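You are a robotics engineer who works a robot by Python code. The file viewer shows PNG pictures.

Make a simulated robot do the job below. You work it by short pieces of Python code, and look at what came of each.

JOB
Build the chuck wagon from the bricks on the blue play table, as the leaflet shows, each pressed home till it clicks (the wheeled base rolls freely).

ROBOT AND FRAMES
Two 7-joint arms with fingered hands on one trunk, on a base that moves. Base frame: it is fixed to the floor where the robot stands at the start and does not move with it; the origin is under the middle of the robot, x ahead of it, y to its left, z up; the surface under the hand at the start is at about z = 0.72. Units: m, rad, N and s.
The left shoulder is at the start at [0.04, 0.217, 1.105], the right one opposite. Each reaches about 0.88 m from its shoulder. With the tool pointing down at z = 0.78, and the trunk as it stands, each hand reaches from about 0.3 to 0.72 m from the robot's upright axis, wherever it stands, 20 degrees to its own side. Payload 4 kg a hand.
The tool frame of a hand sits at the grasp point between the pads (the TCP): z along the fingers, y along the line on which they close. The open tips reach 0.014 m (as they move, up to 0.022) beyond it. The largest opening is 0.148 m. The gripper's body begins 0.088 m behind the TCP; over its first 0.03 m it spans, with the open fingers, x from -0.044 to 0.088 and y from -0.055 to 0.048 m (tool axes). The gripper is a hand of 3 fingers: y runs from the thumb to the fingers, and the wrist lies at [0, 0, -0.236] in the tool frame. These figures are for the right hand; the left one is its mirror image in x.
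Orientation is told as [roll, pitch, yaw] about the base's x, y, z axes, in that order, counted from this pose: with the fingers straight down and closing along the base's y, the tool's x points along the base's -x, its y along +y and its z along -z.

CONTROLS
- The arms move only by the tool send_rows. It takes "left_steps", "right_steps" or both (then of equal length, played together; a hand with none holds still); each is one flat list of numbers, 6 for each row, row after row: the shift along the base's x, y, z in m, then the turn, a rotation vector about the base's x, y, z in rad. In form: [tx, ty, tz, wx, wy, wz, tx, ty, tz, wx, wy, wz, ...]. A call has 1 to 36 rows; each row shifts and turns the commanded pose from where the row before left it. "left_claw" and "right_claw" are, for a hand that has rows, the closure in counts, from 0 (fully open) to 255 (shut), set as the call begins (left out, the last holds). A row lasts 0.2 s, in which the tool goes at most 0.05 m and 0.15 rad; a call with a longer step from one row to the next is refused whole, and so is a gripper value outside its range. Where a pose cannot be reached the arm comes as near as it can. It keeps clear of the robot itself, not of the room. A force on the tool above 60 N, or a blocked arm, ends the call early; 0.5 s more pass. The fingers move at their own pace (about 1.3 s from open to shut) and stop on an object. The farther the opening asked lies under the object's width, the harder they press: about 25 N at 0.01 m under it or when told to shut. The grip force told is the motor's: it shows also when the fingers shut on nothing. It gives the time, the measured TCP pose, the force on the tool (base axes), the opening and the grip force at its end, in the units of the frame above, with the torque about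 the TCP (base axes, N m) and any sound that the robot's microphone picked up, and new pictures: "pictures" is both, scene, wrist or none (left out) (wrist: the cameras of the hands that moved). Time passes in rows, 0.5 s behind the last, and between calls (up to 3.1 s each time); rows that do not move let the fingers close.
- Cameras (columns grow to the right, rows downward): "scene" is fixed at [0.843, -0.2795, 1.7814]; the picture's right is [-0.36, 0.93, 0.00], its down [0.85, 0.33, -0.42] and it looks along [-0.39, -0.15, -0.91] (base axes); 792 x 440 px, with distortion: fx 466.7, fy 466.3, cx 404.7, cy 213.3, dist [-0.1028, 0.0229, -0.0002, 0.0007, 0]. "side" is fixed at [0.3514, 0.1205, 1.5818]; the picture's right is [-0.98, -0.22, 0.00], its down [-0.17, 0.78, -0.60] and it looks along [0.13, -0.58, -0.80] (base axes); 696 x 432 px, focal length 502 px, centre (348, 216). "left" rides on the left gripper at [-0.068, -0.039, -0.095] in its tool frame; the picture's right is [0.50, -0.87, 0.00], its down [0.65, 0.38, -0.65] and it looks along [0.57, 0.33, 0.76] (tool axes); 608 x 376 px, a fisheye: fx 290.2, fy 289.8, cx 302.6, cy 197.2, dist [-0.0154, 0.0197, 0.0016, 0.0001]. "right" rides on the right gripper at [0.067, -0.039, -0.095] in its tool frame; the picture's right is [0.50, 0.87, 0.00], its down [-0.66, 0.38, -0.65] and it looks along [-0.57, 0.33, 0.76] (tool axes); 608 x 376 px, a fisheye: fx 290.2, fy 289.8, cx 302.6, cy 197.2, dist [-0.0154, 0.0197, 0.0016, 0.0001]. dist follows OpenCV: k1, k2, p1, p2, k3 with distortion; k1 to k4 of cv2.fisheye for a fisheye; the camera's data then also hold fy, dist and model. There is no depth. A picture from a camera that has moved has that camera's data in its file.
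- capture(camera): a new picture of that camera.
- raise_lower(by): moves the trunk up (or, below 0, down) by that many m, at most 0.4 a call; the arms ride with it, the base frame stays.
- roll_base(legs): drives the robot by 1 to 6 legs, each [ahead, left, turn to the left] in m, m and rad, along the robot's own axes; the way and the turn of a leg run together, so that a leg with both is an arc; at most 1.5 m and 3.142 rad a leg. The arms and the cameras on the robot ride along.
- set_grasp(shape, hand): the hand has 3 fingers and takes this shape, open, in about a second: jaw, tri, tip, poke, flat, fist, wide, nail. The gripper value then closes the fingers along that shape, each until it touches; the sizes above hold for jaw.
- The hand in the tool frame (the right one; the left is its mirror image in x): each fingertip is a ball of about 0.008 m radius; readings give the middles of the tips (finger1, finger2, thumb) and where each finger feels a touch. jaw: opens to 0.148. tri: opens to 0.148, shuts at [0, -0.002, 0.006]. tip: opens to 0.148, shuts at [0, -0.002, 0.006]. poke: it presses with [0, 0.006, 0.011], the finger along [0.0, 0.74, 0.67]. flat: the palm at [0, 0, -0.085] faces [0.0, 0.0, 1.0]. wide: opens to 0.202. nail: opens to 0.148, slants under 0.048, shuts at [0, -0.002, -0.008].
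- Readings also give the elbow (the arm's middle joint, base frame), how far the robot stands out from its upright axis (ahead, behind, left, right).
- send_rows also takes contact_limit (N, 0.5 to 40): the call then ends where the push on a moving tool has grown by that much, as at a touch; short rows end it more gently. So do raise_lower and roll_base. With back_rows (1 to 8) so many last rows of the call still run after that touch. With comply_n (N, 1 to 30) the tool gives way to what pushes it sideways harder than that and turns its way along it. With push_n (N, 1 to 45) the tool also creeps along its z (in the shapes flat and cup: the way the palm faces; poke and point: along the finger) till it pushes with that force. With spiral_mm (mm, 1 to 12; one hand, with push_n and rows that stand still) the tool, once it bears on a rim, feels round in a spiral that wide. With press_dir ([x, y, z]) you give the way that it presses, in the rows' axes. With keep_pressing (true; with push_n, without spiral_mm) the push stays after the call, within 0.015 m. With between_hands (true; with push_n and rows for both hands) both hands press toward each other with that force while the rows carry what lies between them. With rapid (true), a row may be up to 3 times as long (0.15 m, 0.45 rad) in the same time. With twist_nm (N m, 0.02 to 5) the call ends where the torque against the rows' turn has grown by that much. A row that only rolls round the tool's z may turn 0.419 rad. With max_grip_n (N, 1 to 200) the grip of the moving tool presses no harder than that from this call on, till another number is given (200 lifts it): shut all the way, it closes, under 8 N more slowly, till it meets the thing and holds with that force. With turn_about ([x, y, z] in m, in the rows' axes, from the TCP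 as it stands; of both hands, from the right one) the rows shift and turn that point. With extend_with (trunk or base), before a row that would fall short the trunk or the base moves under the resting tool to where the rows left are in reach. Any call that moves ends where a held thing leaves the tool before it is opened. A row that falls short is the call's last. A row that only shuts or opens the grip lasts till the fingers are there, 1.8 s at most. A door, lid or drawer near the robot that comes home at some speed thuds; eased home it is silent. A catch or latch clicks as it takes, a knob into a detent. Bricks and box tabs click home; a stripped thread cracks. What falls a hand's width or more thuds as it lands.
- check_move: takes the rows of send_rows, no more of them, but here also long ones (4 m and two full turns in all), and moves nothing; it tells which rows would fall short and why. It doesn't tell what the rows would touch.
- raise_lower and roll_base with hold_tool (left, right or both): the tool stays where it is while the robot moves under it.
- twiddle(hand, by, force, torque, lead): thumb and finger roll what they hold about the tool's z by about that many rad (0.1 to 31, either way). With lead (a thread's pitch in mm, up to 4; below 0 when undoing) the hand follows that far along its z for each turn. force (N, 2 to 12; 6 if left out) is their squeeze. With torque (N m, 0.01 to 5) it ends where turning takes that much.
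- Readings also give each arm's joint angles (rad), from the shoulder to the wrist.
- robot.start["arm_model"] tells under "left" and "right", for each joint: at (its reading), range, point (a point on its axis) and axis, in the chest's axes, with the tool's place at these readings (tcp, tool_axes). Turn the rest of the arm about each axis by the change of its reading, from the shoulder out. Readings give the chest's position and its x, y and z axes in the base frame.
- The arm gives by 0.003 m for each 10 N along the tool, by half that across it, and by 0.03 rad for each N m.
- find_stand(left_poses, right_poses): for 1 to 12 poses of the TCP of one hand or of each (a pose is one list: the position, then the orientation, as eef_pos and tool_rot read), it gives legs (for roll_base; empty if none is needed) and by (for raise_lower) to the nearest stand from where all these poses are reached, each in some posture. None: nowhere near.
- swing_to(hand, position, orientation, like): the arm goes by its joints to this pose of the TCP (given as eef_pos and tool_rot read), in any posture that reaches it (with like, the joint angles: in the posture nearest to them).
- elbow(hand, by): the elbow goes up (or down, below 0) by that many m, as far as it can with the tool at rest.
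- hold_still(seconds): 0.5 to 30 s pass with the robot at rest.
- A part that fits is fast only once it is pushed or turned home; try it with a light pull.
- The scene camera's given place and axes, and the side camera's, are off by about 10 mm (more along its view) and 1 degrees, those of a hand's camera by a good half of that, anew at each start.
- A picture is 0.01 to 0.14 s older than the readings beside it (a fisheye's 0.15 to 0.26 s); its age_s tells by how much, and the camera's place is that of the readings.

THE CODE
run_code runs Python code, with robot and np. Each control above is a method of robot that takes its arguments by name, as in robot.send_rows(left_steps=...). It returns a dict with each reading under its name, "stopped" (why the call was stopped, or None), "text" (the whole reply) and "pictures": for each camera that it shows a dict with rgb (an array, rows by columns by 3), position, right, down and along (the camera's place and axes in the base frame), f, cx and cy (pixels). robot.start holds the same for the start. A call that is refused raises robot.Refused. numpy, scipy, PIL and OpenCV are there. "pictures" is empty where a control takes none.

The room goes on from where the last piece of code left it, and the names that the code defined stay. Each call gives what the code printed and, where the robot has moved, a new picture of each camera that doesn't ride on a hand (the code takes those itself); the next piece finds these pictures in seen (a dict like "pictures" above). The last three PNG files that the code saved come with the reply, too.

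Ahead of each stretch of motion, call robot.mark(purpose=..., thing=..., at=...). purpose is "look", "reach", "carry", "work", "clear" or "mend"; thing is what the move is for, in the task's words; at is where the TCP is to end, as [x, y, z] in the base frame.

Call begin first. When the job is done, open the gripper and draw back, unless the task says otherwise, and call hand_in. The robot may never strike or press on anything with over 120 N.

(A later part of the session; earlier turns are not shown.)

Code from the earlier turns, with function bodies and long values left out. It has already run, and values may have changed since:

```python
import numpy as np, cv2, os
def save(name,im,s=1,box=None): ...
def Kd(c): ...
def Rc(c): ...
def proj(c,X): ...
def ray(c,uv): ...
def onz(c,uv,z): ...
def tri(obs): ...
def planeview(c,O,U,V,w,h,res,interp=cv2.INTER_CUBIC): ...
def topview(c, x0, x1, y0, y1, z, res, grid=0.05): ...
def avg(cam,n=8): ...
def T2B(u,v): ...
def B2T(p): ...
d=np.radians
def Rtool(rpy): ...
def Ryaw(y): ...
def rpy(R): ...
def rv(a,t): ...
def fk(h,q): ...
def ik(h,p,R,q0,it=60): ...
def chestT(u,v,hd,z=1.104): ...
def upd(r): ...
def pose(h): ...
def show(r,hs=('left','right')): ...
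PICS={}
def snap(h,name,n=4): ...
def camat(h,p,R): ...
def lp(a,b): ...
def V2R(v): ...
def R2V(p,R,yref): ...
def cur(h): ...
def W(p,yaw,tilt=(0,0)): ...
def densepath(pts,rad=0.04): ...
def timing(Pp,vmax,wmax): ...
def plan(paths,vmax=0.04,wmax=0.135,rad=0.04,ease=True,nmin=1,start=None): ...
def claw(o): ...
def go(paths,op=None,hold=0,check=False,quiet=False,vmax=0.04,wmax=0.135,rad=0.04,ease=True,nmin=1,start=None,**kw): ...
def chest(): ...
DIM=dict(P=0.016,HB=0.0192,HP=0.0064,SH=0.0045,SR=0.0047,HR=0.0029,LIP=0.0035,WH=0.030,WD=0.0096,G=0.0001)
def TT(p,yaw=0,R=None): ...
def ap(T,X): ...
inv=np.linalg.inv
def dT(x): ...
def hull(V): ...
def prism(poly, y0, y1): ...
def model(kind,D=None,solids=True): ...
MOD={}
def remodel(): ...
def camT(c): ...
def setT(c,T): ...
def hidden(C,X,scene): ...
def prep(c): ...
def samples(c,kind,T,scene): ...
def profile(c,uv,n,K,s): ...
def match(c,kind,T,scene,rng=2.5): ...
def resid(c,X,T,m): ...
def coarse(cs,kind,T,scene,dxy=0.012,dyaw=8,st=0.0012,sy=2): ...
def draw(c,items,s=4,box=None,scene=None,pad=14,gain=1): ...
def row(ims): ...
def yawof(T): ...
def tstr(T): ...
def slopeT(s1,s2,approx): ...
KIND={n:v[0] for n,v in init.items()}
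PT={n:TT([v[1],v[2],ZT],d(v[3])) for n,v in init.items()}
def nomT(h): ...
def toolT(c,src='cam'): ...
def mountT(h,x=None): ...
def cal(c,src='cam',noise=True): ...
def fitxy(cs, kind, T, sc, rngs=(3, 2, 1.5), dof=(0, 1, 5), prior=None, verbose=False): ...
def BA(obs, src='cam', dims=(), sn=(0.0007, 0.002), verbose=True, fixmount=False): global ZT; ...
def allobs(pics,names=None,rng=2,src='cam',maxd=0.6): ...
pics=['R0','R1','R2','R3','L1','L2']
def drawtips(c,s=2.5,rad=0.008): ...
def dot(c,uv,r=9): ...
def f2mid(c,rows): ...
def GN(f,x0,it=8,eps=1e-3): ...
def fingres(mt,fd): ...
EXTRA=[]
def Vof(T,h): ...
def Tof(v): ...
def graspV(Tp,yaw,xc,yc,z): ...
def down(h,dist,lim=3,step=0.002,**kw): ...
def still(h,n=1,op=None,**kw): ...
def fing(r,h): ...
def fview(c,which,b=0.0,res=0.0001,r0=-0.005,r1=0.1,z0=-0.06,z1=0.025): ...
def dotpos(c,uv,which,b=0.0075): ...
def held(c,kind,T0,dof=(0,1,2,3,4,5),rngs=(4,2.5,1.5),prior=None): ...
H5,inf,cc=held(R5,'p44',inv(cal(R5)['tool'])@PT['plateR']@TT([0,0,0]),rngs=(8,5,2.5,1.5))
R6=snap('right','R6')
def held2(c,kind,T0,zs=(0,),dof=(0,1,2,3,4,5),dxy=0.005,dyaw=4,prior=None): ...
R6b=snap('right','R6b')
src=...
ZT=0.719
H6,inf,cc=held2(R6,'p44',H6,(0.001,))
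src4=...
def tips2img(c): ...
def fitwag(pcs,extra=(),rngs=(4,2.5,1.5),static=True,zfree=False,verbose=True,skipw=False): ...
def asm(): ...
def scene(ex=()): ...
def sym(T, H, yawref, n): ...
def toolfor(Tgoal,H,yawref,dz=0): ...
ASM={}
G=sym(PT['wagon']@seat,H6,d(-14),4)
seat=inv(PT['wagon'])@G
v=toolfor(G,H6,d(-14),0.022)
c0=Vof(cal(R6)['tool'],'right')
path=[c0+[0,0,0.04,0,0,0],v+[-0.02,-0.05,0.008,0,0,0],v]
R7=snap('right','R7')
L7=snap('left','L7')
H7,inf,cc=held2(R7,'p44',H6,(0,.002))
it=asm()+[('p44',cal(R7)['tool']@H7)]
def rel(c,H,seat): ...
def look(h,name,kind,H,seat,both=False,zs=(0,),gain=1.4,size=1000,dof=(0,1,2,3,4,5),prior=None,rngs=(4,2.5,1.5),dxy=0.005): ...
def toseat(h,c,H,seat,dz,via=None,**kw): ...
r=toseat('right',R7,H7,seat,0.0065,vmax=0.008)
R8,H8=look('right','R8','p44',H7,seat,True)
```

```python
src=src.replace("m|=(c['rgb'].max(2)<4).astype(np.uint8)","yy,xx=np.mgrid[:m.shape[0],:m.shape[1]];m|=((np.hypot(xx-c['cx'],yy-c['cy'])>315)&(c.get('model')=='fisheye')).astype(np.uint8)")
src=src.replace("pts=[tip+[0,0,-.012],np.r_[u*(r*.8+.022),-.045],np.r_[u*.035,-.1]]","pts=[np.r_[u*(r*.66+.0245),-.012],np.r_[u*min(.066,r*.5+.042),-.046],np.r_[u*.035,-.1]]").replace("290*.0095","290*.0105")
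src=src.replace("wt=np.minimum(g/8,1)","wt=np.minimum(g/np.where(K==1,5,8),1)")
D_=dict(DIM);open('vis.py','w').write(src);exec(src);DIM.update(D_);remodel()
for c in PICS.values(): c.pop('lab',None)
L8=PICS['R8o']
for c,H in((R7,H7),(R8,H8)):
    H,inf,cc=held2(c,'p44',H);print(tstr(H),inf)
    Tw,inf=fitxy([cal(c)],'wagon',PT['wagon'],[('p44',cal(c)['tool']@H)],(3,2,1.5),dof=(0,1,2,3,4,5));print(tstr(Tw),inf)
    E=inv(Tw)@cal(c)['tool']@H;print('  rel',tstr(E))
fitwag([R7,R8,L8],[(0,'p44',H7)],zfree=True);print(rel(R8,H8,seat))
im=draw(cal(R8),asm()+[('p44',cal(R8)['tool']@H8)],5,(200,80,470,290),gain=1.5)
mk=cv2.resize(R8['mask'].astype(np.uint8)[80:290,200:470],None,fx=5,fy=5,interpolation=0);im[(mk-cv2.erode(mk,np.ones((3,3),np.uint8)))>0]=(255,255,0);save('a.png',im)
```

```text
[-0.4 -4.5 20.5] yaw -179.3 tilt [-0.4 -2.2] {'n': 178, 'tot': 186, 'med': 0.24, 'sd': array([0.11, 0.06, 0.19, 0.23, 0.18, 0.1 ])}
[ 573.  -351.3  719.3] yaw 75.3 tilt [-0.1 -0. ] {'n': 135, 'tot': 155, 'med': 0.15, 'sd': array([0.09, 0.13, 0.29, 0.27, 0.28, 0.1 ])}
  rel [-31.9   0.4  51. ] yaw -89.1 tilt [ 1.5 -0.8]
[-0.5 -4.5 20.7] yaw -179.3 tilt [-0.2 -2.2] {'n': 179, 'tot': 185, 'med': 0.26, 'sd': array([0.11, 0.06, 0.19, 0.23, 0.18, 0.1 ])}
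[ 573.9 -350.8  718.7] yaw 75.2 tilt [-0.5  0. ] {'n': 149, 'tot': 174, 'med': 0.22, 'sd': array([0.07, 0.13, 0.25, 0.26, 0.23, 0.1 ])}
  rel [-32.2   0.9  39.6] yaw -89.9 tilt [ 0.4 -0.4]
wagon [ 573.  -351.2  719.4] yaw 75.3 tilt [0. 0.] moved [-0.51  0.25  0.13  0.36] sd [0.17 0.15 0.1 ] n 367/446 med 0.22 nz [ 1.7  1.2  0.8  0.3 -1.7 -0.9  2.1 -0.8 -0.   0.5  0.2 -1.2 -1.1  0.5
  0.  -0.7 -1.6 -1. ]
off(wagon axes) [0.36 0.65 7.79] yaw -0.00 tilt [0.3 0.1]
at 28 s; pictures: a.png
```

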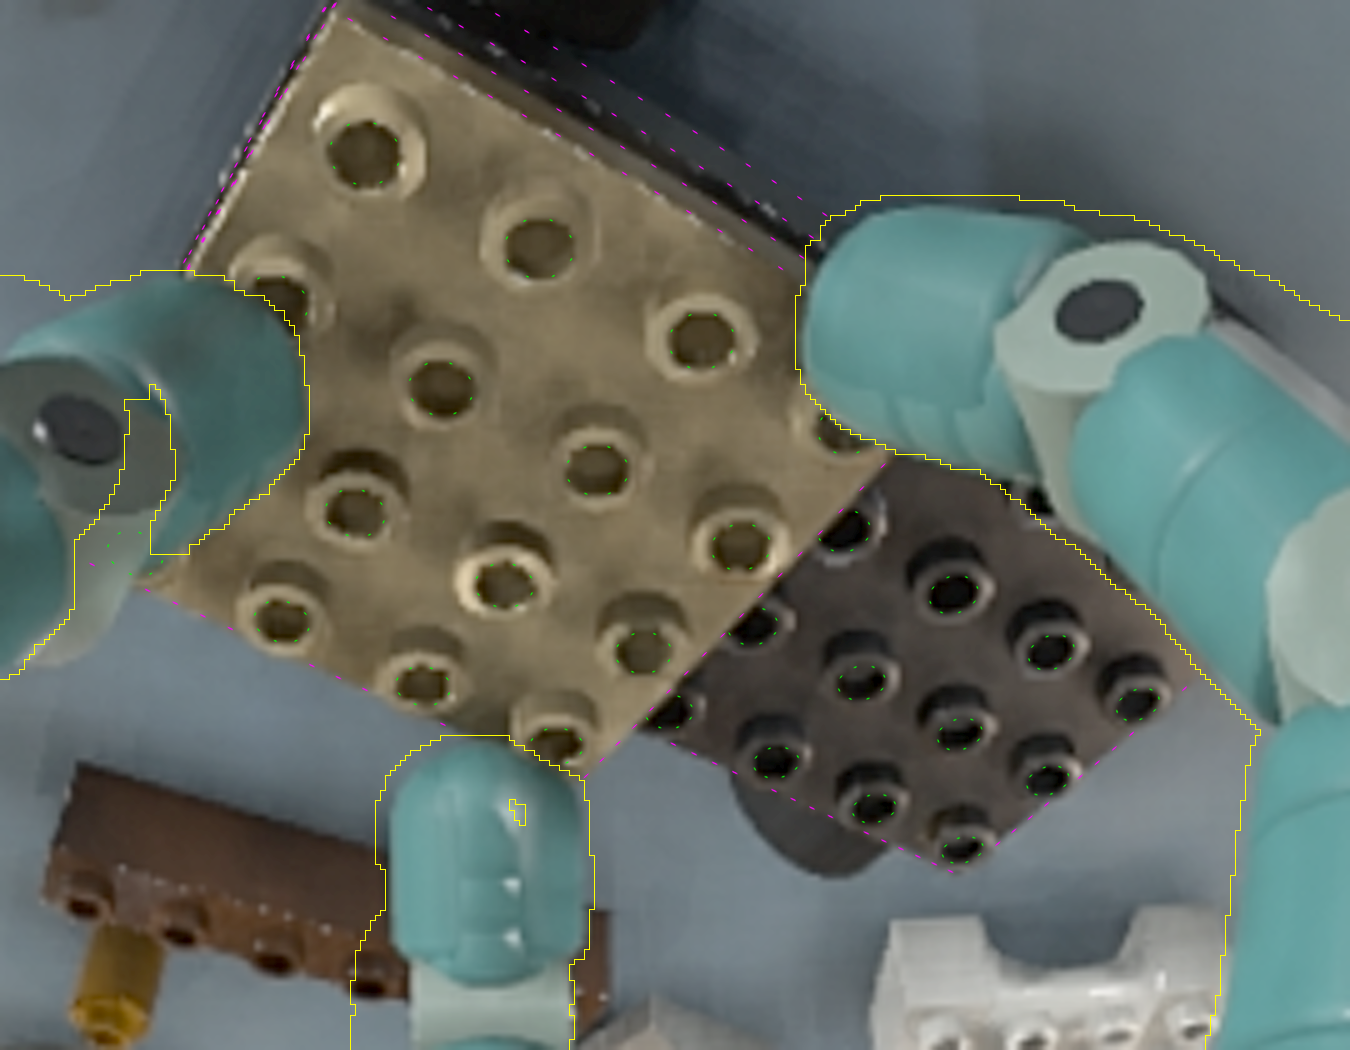

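```python
DIM['WH']=0.0313;remodel();PT['wagon'][2,3]=ZT;seat[2,3]=DIM['WH']
def wvec(a,b,z=0):return PT['wagon'][:3,:3]@np.array([a,b,z])*1e-3
def rows(h,L,**kw):
    a=[float(x) for r_ in L for x in (list(r_)+[0,0,0])[:6]]
    r=upd(robot.send_rows(**{h+'_steps':a},**kw));show(r,[h]);ex=[l for l in r['text'].split('\n') if not l.startswith(('left','right','t:','trunk','robot x','stands','chest','stopped'))]
    if ex:print('  >>',ex)
    return r
robot.mark(purpose='work',thing='right tan 4x4 plate',at=[0.567,-0.376,0.77])
r=rows('right',[wvec(-.15,-.7,-2)]+[[0,0,-0.0012]]*8,contact_limit=4);fing(r,'right')
R9,H9=look('right','R9','p44',H8,seat,True)
```

```text
t=29.8 stopped=stopped in row 5 (right hand): the force on the tool changed by as much as was asked; the commanded pose now lies on the row's line, as far along as the tool got
  right p [ 0.5667 -0.3763  0.7758] rot [ -2.3  -0.3 -13.9] F [-0.6, -0.4, 1.6] open 0.0555 gf 14.9 q [ 1.34  0.07 -1.58  1.73 -2.47  1.98  2.44]
{'right_fingertips': [[0.0329, 0.015, 0.0045], [-0.0338, 0.0162, 0.0063], [-0.0001, -0.0292, 0.004]], 'right_touch': [[0.0312, 0.0175, 0.0147], [-0.0323, 0.0189, 0.0141], [0.0002, -0.0308, 0.0122]]}
held [-0.5 -3.6 20.2] yaw -179.5 tilt [-0.5 -2.2] {'n': 178, 'tot': 183, 'med': 0.23, 'sd': array([0.11, 0.07, 0.19, 0.2 , 0.18, 0.09])}
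wagon [ 573.7 -350.4  719. ] yaw 75.4 tilt [0. 0.] moved [ 0.97 -0.48  0.05  0.04] sd [0.21 0.19 0.17] n 240/284 med 0.25 nz [ 0.9 -0.6  0.1  1.2 -0.3  0.1 -1.3  0.5 -0.  -0.5 -1.5 -0.1]
off(wagon axes) [-0.61  0.65  4.5 ] yaw 0.17 tilt [ 0.2 -0.2]
at 30 s; pictures: scene, side, a.png
```

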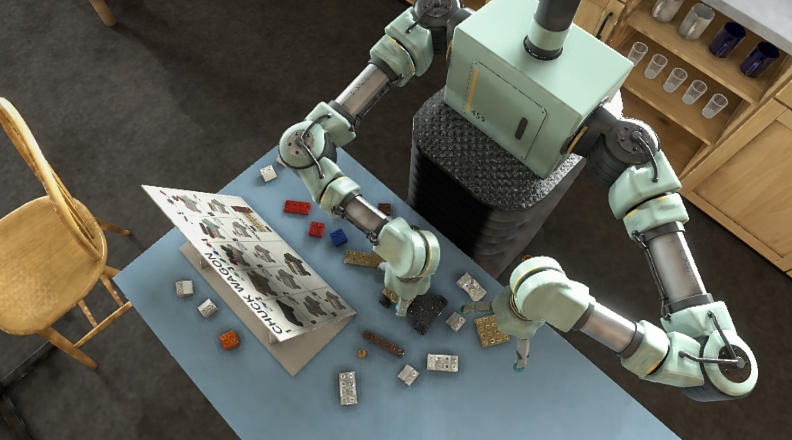

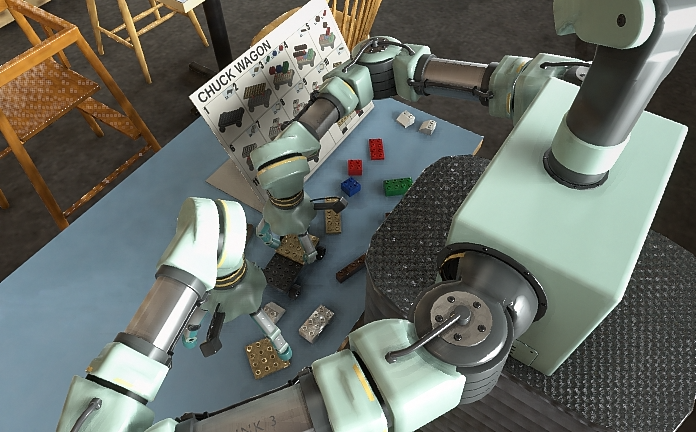

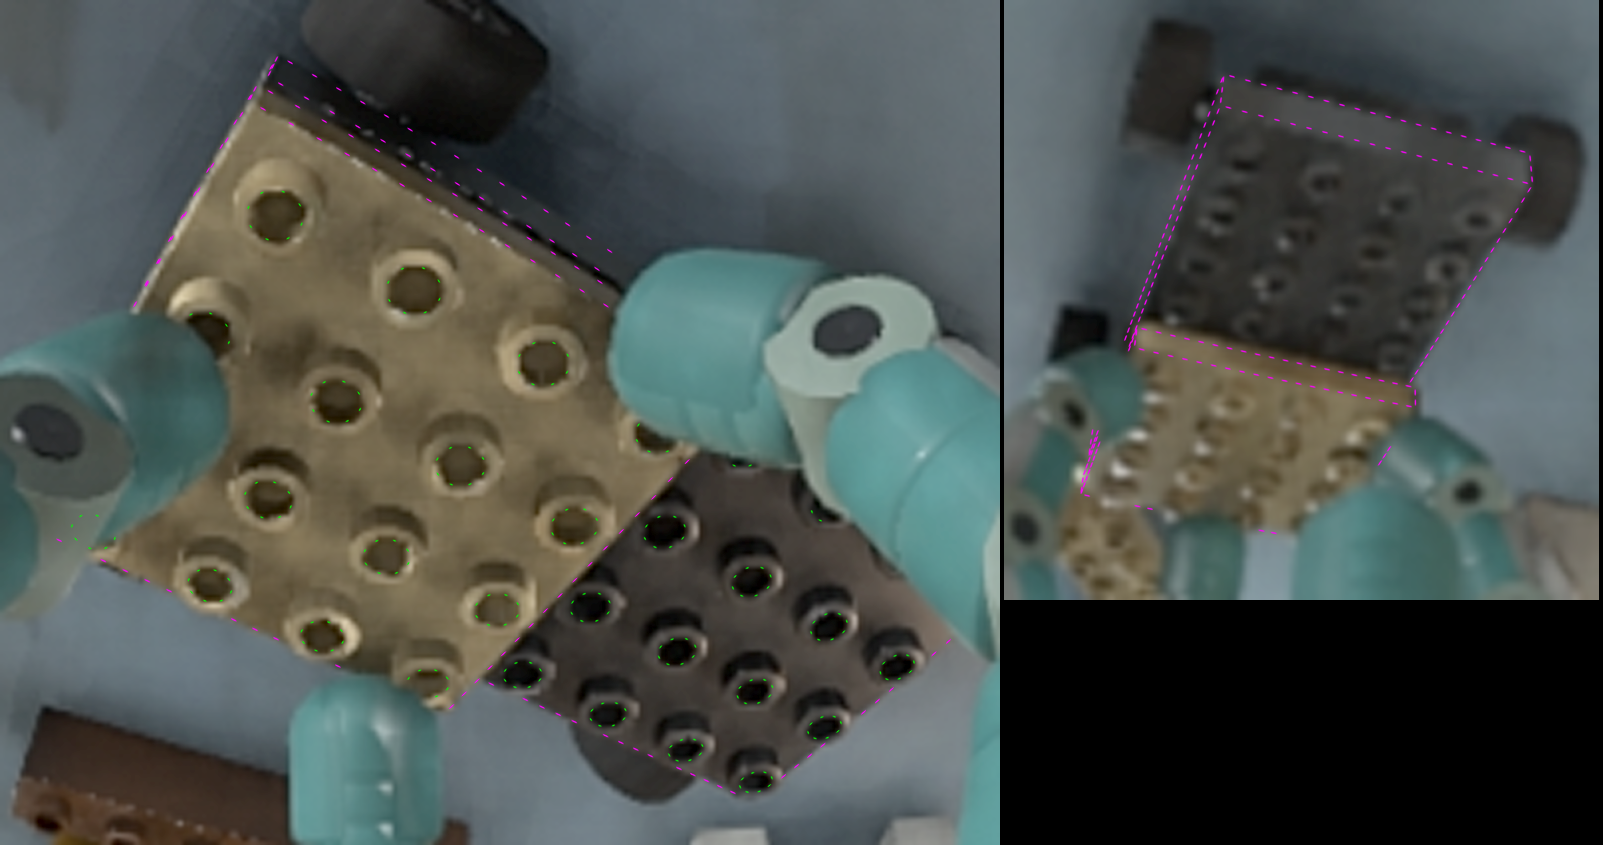

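```python
r=rows('right',[wvec(.5,-.6,0)]+[[0,0,-0.0012]]*12,contact_limit=25);fing(r,'right')
R10,H10=look('right','R10','p44',H9,seat,True,zs=(0,-.002,-.004))
```

```text
t=33.0 stopped=stopped in row 13 (right hand): the force on the tool changed by as much as was asked; the commanded pose now lies on the row's line, as far along as the tool got
  right p [ 0.5686 -0.3751  0.7747] rot [ -2.   -0.5 -14. ] F [-2.3, 0.3, 1.3] open 0.0571 gf 15.3 q [ 1.34  0.07 -1.58  1.73 -2.47  1.98  2.44]
{'right_fingertips': [[0.0338, 0.0137, 0.0052], [-0.0342, 0.0149, 0.0053], [0.0002, -0.0303, 0.0025]], 'right_touch': [[0.0315, 0.0178, 0.0138], [-0.0325, 0.0183, 0.014], [0.0002, -0.0306, 0.0121]]}
held [-0.3 -4.1 19.5] yaw -179.7 tilt [-0.5 -1.4] {'n': 175, 'tot': 179, 'med': 0.19, 'sd': array([0.11, 0.06, 0.18, 0.19, 0.18, 0.09])}
wagon [ 574.8 -348.8  719. ] yaw 75.5 tilt [0. 0.] moved [ 1.81 -0.65  0.16  0.06] sd [0.23 0.23 0.23] n 224/295 med 0.20 nz [ 1.8 -0.3  0.9  1.4  0.5 -1.5 -1.4  0.6  0.  -1.  -1.8 -1. ]
off(wagon axes) [-0.68  0.41  4.08] yaw 0.28 tilt [ 0.7 -0.1]
at 33 s; pictures: scene, side, a.png
```

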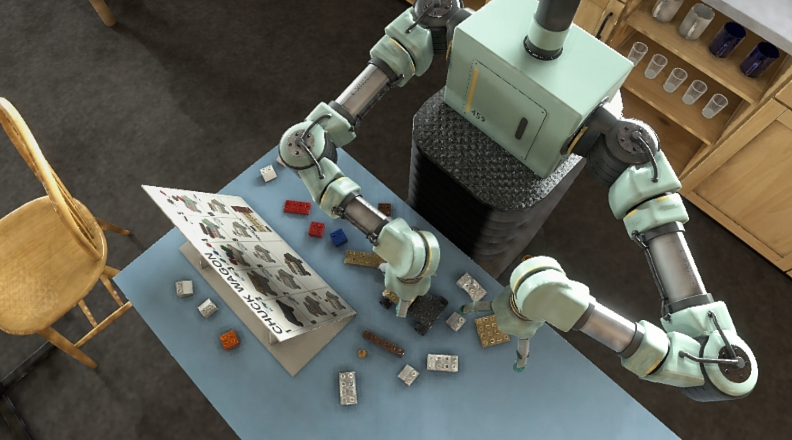

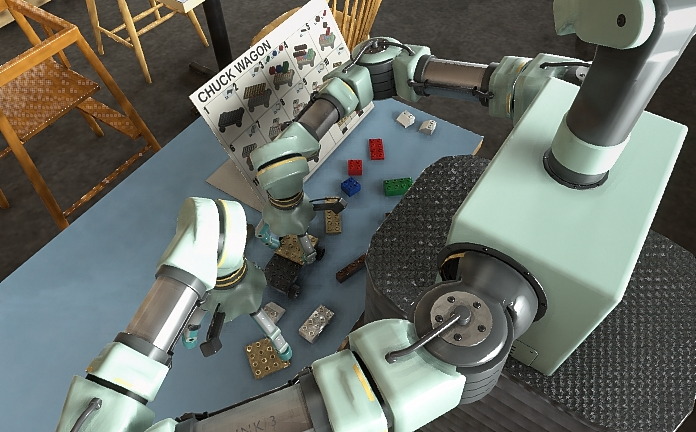

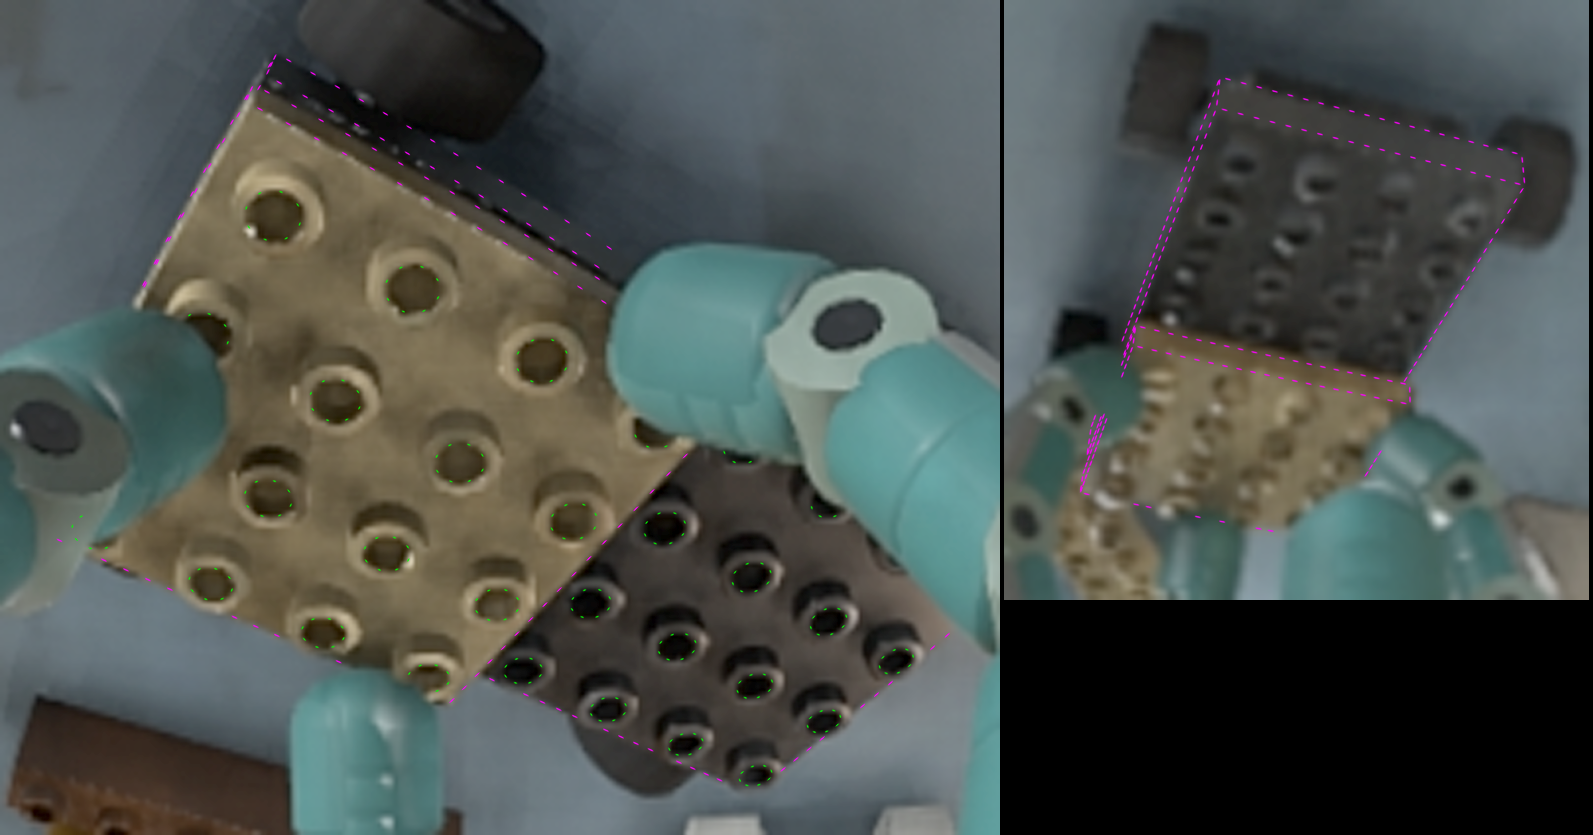

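```python
r=rows('right',[[0,0,0]]*10,push_n=42,press_dir=[0,0,-1]);fing(r,'right')
R11,H11=look('right','R11','p44',H10,seat,True,zs=(0,-.002,-.004))
```

```text
t=35.6 stopped=None
  right p [ 0.5683 -0.3734  0.7715] rot [ -1.8  -1.  -13.9] F [-3.0, 0.6, 41.3] open 0.0585 gf 15.2 q [ 1.33  0.07 -1.58  1.72 -2.48  1.96  2.44]
{'right_fingertips': [[0.0343, 0.0153, 0.0056], [-0.0336, 0.0157, 0.0043], [0.0002, -0.0303, 0.0025]], 'right_touch': [[0.0308, 0.0173, 0.0126], [-0.0321, 0.0189, 0.0139], [0.0004, -0.0303, 0.01]]}
held [-0.4 -3.9 18.5] yaw -179.5 tilt [-0.5  0.4] {'n': 175, 'tot': 180, 'med': 0.21, 'sd': array([0.12, 0.07, 0.19, 0.21, 0.18, 0.1 ])}
wagon [ 575.6 -347.2  719. ] yaw 76.0 tilt [0. 0.] moved [ 1.76 -0.41  0.53  0.04] sd [0.21 0.17 0.13] n 251/290 med 0.22 nz [ 1.2 -0.4  0.4  0.3 -0.7 -0.8 -0.4  0.7 -0.1 -0.9 -0.8 -0.9]
off(wagon axes) [-0.68  1.07  2.44] yaw -0.40 tilt [2.2 0.5]
at 36 s; pictures: scene, side, a.png
```

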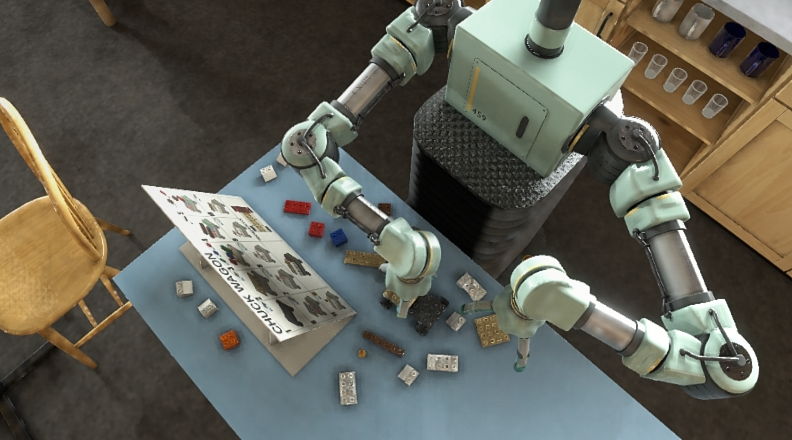

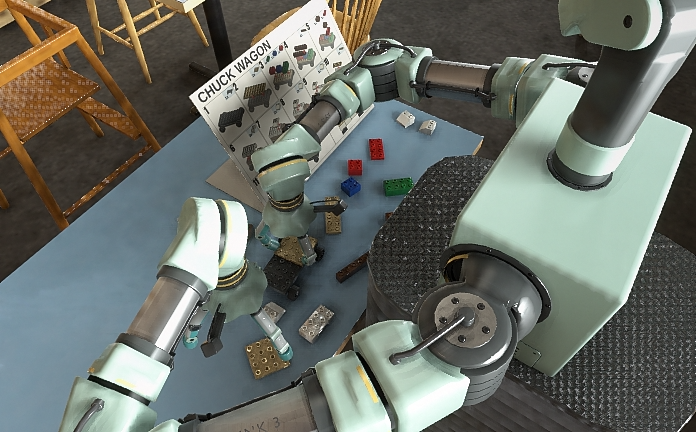

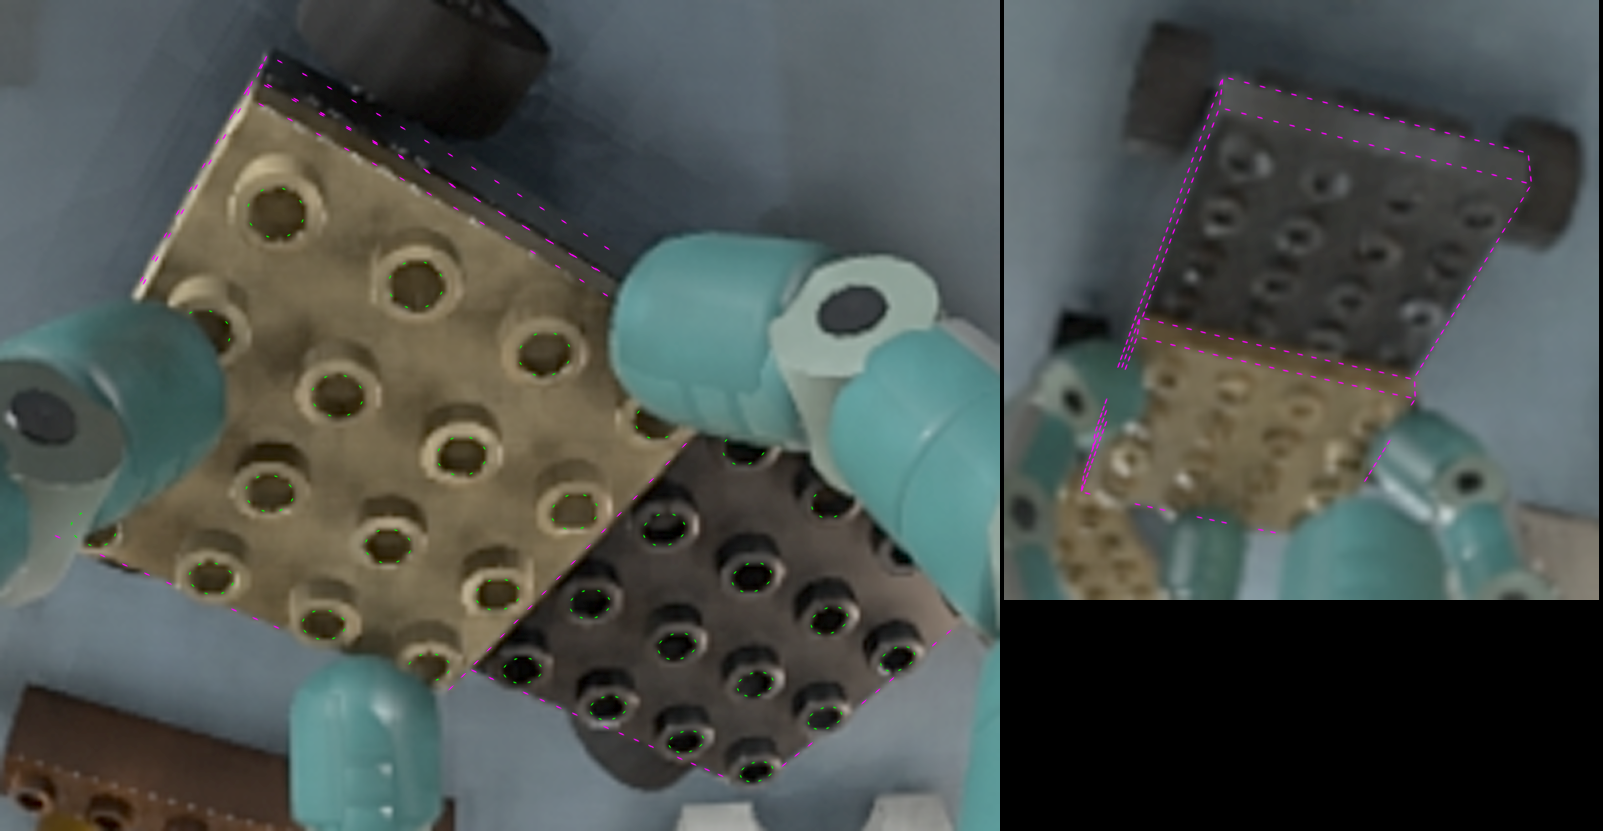

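```python
print(r['text'])
for nm,H in(('R8',H8),('R9',H9),('R10',H10),('R11',H11)):
    c=PICS[nm];Tp=cal(c)['tool']@H
    Tw,inf=fitxy([cal(c)],'wagon',(PT['wagon'] if nm=='R11' else PT['wagon']@TT([{'R8':-.0045,'R9':-.0036,'R10':-.0018}[nm],0.001,0],-.01)),[('p44',Tp)],(4,3,2,1.5),dof=(0,1,2,3,4,5))
    print(nm,tstr(Tw),inf['med'],'  rel',tstr(inv(Tw@TT([-.032,0,DIM['WH']]))@Tp),c['age_s'])
save('a.png',row([cv2.resize((255*(PICS[n]['rgb'][205:310,235:335]/255.)**.7).astype(np.uint8),None,fx=5,fy=5,interpolation=cv2.INTER_CUBIC) for n in('R9o','R10o','R11o')]))
save('b.png',seen['side'],10,(255,215,340,310))
```

```text
t: 35.6
left_eef_pos: [0.5797, -0.1611, 0.8713]
left_tool_rot: [-0.003, 0.003, 2.18]
left_wrist_force: [-0.2, 0.4, 0.5]
left_mean force: [0.06, -0.01, -0.14]
left_ft_torque: [-0.01, 0.0, 0.0]
left_opening: 0.1478
left_gripper_force: 0.2
left_shape: jaw
left_fingertips: [[-0.0715, 0.041, 0.0053], [0.0707, 0.0404, 0.0064], [0.0, -0.0813, 0.0058]]
left_joint angles: [1.485, 1.068, -1.436, 2.395, -2.229, 2.018, 1.644]
left_elbow: [0.5849, 0.1169, 1.0868]
right_eef_pos: [0.5683, -0.3734, 0.7715]
right_tool_rot: [-0.031, -0.017, -0.243]
right_wrist_force: [-3.0, 0.6, 41.3]
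right_mean force: [-1.3, 0.41, 32.02]
right_ft_torque: [-0.06, 0.12, -0.03]
right_opening: 0.0585
right_gripper_force: 15.2
right_shape: jaw
right_fingertips: [[0.0343, 0.0153, 0.0056], [-0.0336, 0.0157, 0.0043], [0.0002, -0.0303, 0.0025]]
right_touch: [[0.0308, 0.0173, 0.0126], [-0.0321, 0.0189, 0.0139], [0.0004, -0.0303, 0.01]]
right_joint angles: [1.328, 0.07, -1.581, 1.717, -2.477, 1.965, 2.436]
right_elbow: [0.4537, -0.6228, 1.0138]
right joints allow a turn about the tool's z of: [0.873, -5.76]
trunk travel left (down, up): [-0.271, 0.234]
robot x, y, heading: [0.1634, -0.2784, -0.378]
stands out: [0.475, 0.276, 0.589, 0.28]
chest position: [0.1681, -0.2786, 1.0994]
chest axes: [[0.9283, -0.3719, -0.0004], [0.3719, 0.9283, -0.0011], [0.0007, 0.0009, 1.0]]
R8 [ 573.9 -350.8  718.4] yaw 75.2 tilt [-0.6  0.1] 0.21   rel [-0.3  0.9  8.5] yaw -89.9 tilt [ 0.3 -0.5] 0.192
R9 [ 574.7 -349.9  718.2] yaw 76.1 tilt [ 0.1 -0.5] 0.24   rel [-1.   2.1  5.5] yaw -90.6 tilt [0.7 0.1] 0.196
R10 [ 574.6 -349.   719.3] yaw 75.5 tilt [0.1 0.1] 0.21   rel [-0.5  0.3  3.7] yaw -89.7 tilt [ 0.6 -0. ] 0.19
R11 [ 575.9 -346.9  718.6] yaw 76.0 tilt [-0.1 -0.3] 0.19   rel [-0.9  1.3  3. ] yaw -90.4 tilt [2.5 0.5] 0.201
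at 36 s; pictures: a.png, b.png
```

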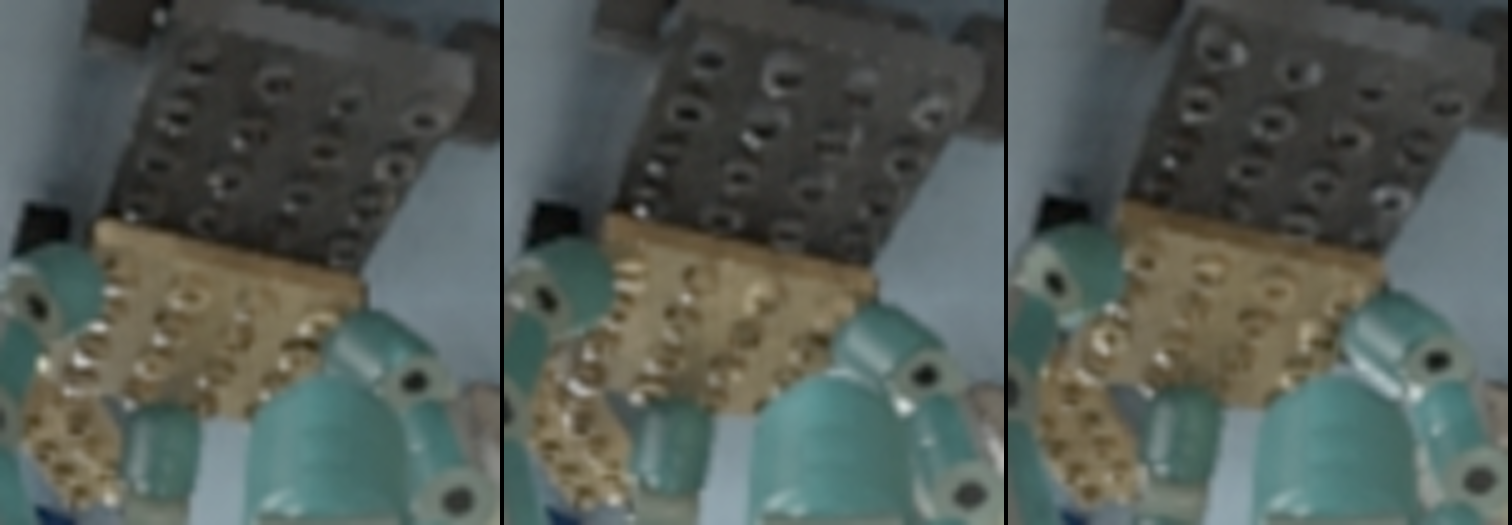

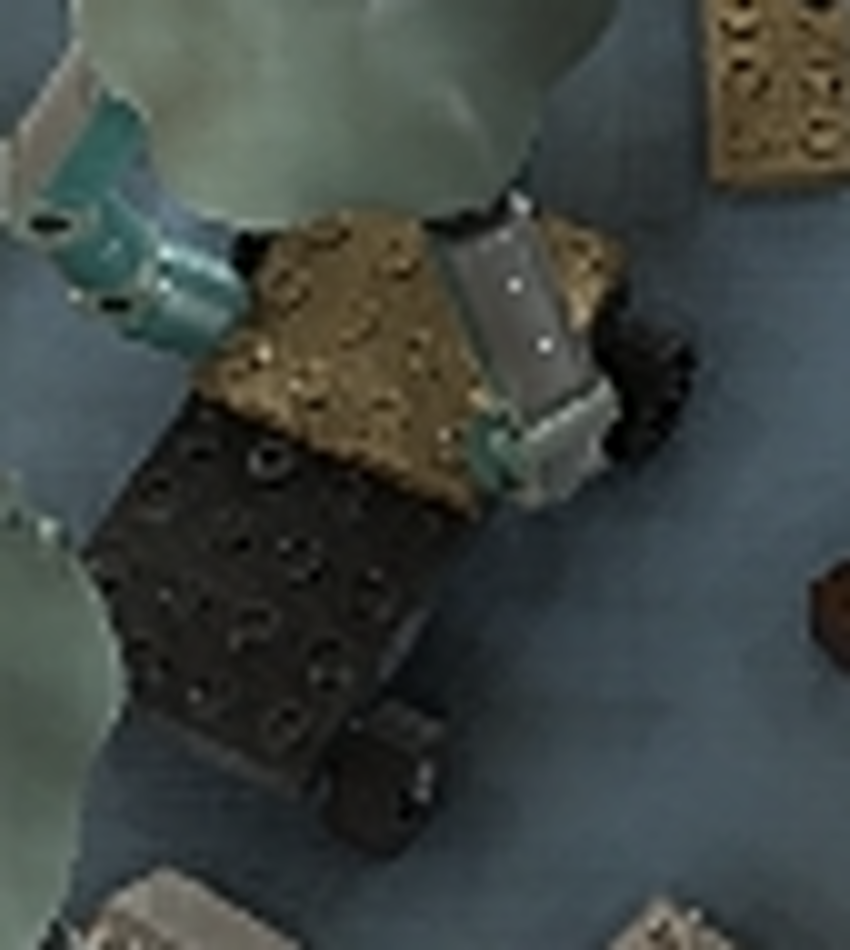

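```python
ax=PT['wagon'][:3,1]
r=rows('right',[np.r_[0,0,0,-ax*d(0.8)]]*5+[[0,0,0]]*7,push_n=45,press_dir=[0,0,-1],turn_about=[0,0,-0.013]);fing(r,'right');print(r['right_ft_torque'])
R12,H12=look('right','R12','p44',H11,seat,True,zs=(0,-.002))
```

```text
t=38.7 stopped=None heard=click
  right p [ 0.5681 -0.3753  0.7698] rot [  1.7  -1.1 -14. ] F [-2.5, 0.4, 43.2] open 0.0597 gf 15.3 q [ 1.3   0.11 -1.55  1.75 -2.48  1.92  2.44]
  >> ['heard: click']
{'right_fingertips': [[0.0339, 0.0166, 0.0051], [-0.0334, 0.0188, 0.0053], [-0.0005, -0.027, 0.0015]], 'right_touch': [[0.0313, 0.0188, 0.0129], [-0.0317, 0.0205, 0.013], [0.002, -0.0277, 0.0094]]}
[-0.34, 0.05, -0.02]
held [-0.4 -0.5 17.6] yaw -179.5 tilt [-1.1  1.5] {'n': 179, 'tot': 186, 'med': 0.26, 'sd': array([0.15, 0.11, 0.23, 0.21, 0.19, 0.11])}
wagon [ 574.8 -349.3  719. ] yaw 76.0 tilt [0. 0.] moved [-2.17  0.33 -0.05 -0.02] sd [0.47 0.19 0.18] n 143/287 med 0.26 nz [ 1.6 -1.1  0.8  0.1 -0.3 -0.1 -0.2  0.6 -0.1 -0.5 -0.5  0.1]
off(wagon axes) [4.24 0.39 0.52] yaw -0.50 tilt [-0.2  0. ]
at 39 s; pictures: scene, side, a.png
```

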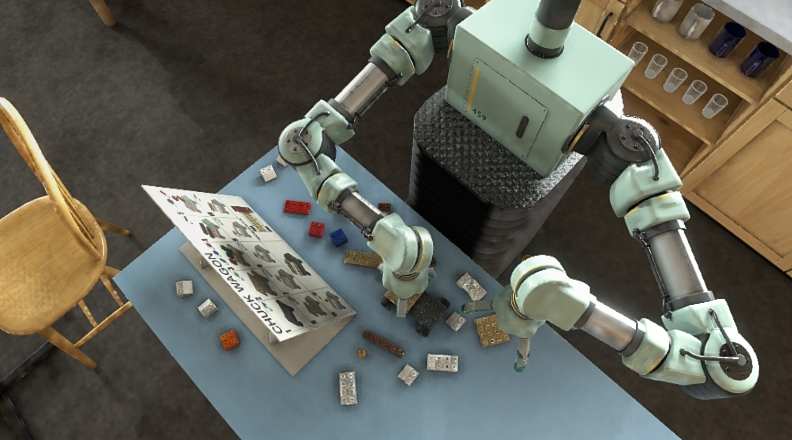

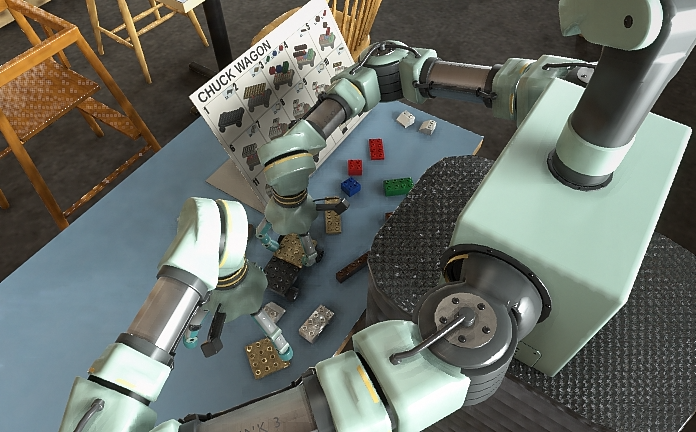

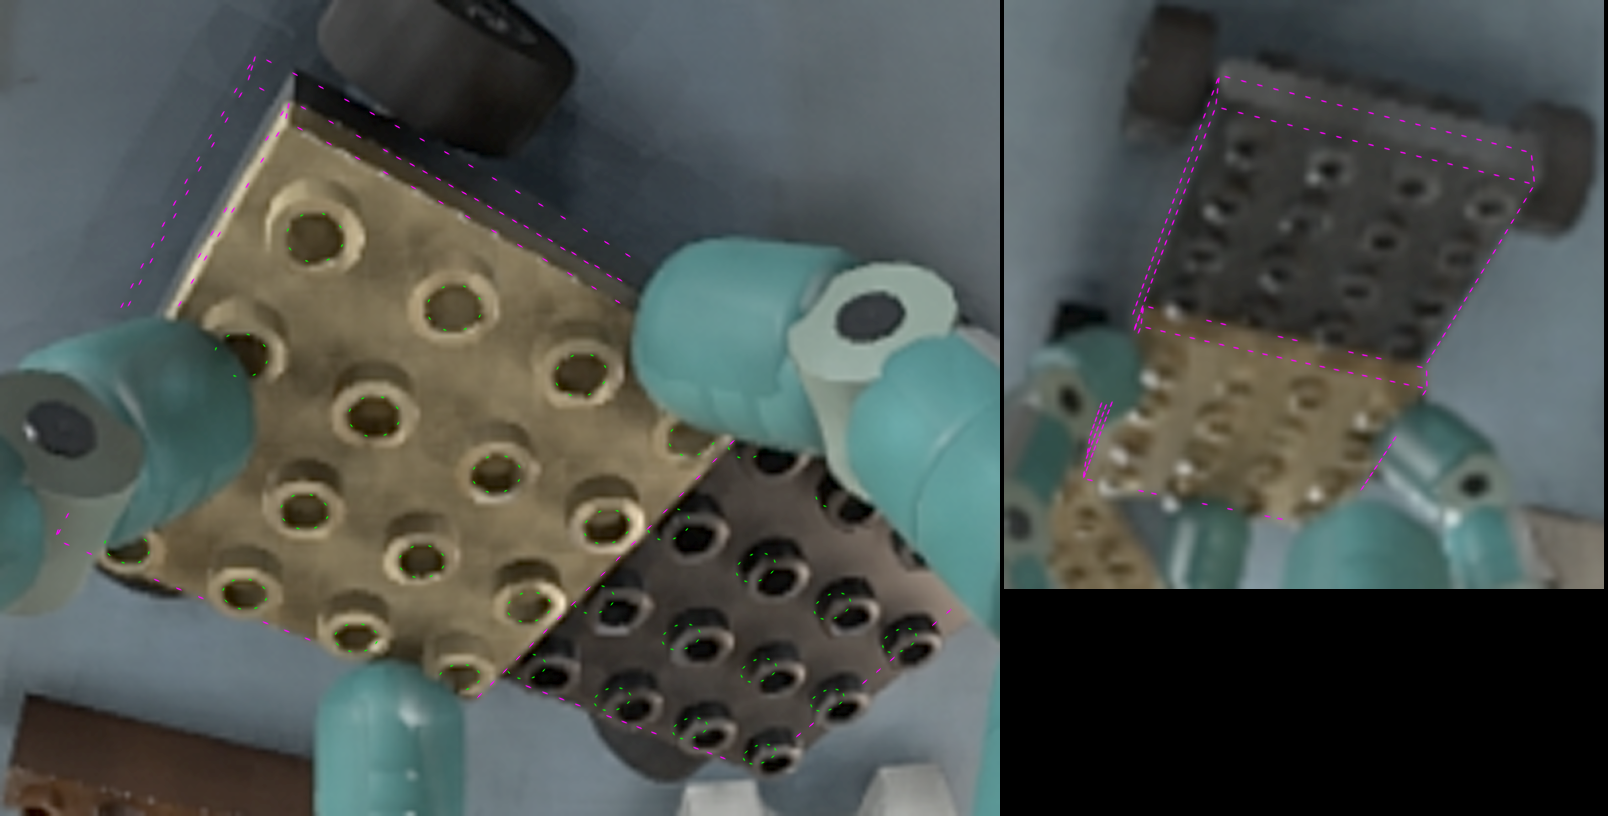

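```python
src5=r'''
def wagsearch(c,extra=(),rx=0.012):
    cc=cal(c);grp=[('wagon',np.eye(4))]+[(KIND[n],ASM[n]) for n in ASM];sc=asm()+[(k,cc['tool']@H) for k,H in extra]
    X=[];N=[];K=[]
    for k,A in grp:
        i,uv,n,kk=samples(cc,k,PT['wagon']@A,sc);X.append(ap(A,MOD[k]['X'][i]));N.append(n);K.append(kk)
    X=np.concatenate(X);n=np.concatenate(N);K=np.concatenate(K)
    lab=cc['lab'];gx=cv2.Sobel(lab,cv2.CV_32F,1,0)/8;gy=cv2.Sobel(lab,cv2.CV_32F,0,1)/8
    dd=np.array([[a,b,0] for a in np.arange(-rx,rx+1e-9,.0005) for b in np.arange(-.003,.0031,.0005)]);best=(-1,None)
    for y in np.radians(np.arange(-2,2.1,.5)):
        Y=ap(TT([0,0,0],y),X)[None]+dd[:,None];uv=proj(cc,ap(PT['wagon'],Y.reshape(-1,3))).reshape(len(dd),-1,2).astype(np.float32)
        G=cv2.remap(gx,uv[...,0],uv[...,1],1)*n[:,0,None]+cv2.remap(gy,uv[...,0],uv[...,1],1)*n[:,1,None]
        s=np.minimum(np.where(K==1,np.maximum(G[...,0],0),np.linalg.norm(G,axis=-1)),8).sum(1);k=s.argmax()
        if s[k]>best[0]:best=(s[k],TT(dd[k],y))
    PT['wagon']=PT['wagon']@best[1];return best[1]
def fspheres(h,rs):
    # rs: radii of the tip sites of finger1, finger2, thumb
    out=[];sg=1 if h=='right' else -1
    for k,(u,r) in enumerate(zip([(.866*sg,.5),(-.866*sg,.5),(0,-1)],rs)):
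        rj=np.interp(r,[.008,.0386,.055,.082],[.022,.0463,.058,.078]) if k==2 else np.interp(r,[.008,.0396,.054,.082],[.027,.0542,.0647,.078])
        zj=-.014 if k==2 else np.interp(r,[.008,.0396,.082],[-.004,-.010,-.015])
        P=np.array([[r+.003,.0065,.0085],[(r+.003+rj)/2,(.0065+zj)/2,.0105],[rj,zj,.0105],[min(.066,rj+.02),-.047,.011]])
        for a,b in zip(P[:-1],P[1:]):
            for t in(0,.33,.67):q=a+(b-a)*t;out.append([u[0]*q[0],u[1]*q[0],q[1],q[2],k])
    return np.array(out)
def sdist(kind,T,X):
    x=ap(inv(T),X);best=np.full(len(x),1.)
    M=MOD[kind];H=M['S'][0];f=x@H[:,:3].T+H[:,3];best=np.where(f.max(1)>0,np.linalg.norm(np.maximum(f,0),axis=1),f.max(1)) if kind not in('slope','cone') else f.max(1)
    for s in M['studs']:
        a=np.linalg.norm(x[:,:2]-s[:2],axis=1)-DIM['SR'];b=np.abs(x[:,2]-s[2]+DIM['SH']/2)-DIM['SH']/2
        best=np.minimum(best,np.where((a>0)|(b>0),np.hypot(np.maximum(a,0),np.maximum(b,0)),np.maximum(a,b)))
    for H in M['S'][1+len(M['studs']):]:best=np.minimum(best,(x@H[:,:3].T+H[:,3]).max(1))
    return best
def clearance(h,v,r,ex=(),top=3):
    S=fspheres(h,[r]*3 if np.isscalar(r) else r);X=ap(Tof(v),S[:,:3]);res=[]
    for n,T in [(n,PT[n]) for n in PT]+[(n,PT['wagon']@ASM[n]) for n in ASM]:
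        if n in ex:continue
        dd=sdist(KIND[n],T,X)-S[:,3];k=dd.argmin();res.append((round(dd[k]*1e3,1),n,['f1','f2','th'][int(S[k,4])]))
    return [(float(a),b,c) for a,b,c in sorted(res)[:top]]
def r2o(r):return 2*(r-0.008)
def look(h,name,kind,H,seat,both=False,zs=(0,),gain=1.4,size=800,dof=(0,1,2,3,4,5),prior=None,rngs=(3,2,1.5),dxy=0.005,search=True,fn='a.png'):
    c=snap(h,name);pcs=[c]
    if both:pcs.append(snap('left' if h=='right' else 'right',name+'o'))
    ex=[]
    if kind:H,inf,cc=held2(c,kind,H,zs,dof=dof,prior=prior,dxy=dxy);print('held',tstr(H),inf);ex=[(kind,H)]
    if search:
        m=wagsearch(c,ex)
        if np.abs(m[:2,3]).max()>.0016:print('search moved',np.round(m[:2,3]*1e3,1))
    fitwag(pcs,[(0,k,A) for k,A in ex],rngs)
    if kind and seat is not None:print(rel(c,H,seat))
    it=asm()+[(k,cal(c)['tool']@A) for k,A in ex]
    ims=[draw(cal(p),it,size if i==0 else size*.6,gain=gain) for i,p in enumerate(pcs)];save(fn,row(ims));return c,H
def locate(c,names,rngs=(5,3,1.5)):
    """pose noise of a picture from the parts lying on the table; then each named part on its own"""
    base=toolT(c);x=c.get('nz',np.zeros(6))*1e3;prep(c);mt=mountT(c['hand'])
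    for rg in rngs:
        cc=setT(c,base@dT(x*1e-3)@mt);ms=[]
        for n in PT:
            if n!='wagon' and np.linalg.norm(PT[n][:3,3]-c['position'])<.33:
                m=match(cc,KIND[n],PT[n],scene(),rg)
                if m is not None and len(m['i'])>8:ms.append((n,m))
        def f(x):
            cc=setT(c,base@dT(x*1e-3)@mt);r=np.concatenate([resid(cc,MOD[KIND[n]]['X'],PT[n],m) for n,m in ms])
            return np.r_[np.sign(r)*np.sqrt(.16*np.log1p(r*r/.16)),x/[1,1,1,3,3,3]]
        x=GN(f,x).x
    c['nz']=x*1e-3;cc=cal(c);print('nz',np.round(x,1))
    for n in names:
        T,inf=fitxy([cc],KIND[n],PT[n],scene([n]),(3,2,1.5));E=inv(PT[n])@T;PT[n]=T
        print(n,'moved',np.round(E[:2,3]*1e3,1),round(np.degrees(yawof(E)),1),inf['n'],inf['tot'],inf['med'],'| in tool',tstr(inv(cc['tool'])@T))
    return cc
'''
open('vis5.py','w').write(src5);exec(src5)
print(wagsearch(R12,[('p44',H12)])[:2,3]);fitwag([R12,PICS['R12o']],[(0,'p44',H12)]);print(rel(R12,H12,seat))
ASM['plateR']=seat.copy()
gR=graspV(PT['red'],yawof(PT['red']),0,0.002,ZT+0.021);print(clearance('right',gR,0.034,['red']),clearance('right',gR,0.034,top=1))
for k in range(4):
    gL=graspV(PT['plateL'],yawof(PT['plateL'])+k*np.pi/2,0,-0.004,ZT+0.016);print(k,clearance('left',gL,0.052,['plateL']))
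```

```text
[ 0.005  -0.0005]
wagon [ 576.1 -344.7  719. ] yaw 75.6 tilt [0. 0.] moved [-0.24  0.3   0.12  0.05] sd [0.22 0.17 0.12] n 259/284 med 0.25 nz [ 1.6 -1.1  0.9  0.2 -0.1 -0.2 -0.2  0.5 -0.1 -0.6 -0.5 -0.8]
off(wagon axes) [-0.53  0.39  0.47] yaw -0.11 tilt [-0.2  0. ]
[(19.7, 'blue', 'f2'), (22.8, 'green', 'f1'), (30.3, 'rplate', 'th')] [(7.8, 'red', 'f1')]
0 [(15.5, 'sa', 'th'), (26.5, 'archn', 'f2'), (44.8, 'archm', 'th')]
1 [(-9.4, 'sa', 'f2'), (33.3, 'wagon', 'f2'), (38.1, 'archn', 'f2')]
2 [(13.0, 'archn', 'f1'), (15.0, 'sa', 'f1'), (33.1, 'wagon', 'f1')]
3 [(10.8, 'archn', 'th'), (27.9, 'archm', 'f1'), (43.3, 'sa', 'th')]
at 39 s; pictures: none, as the robot has not moved
```

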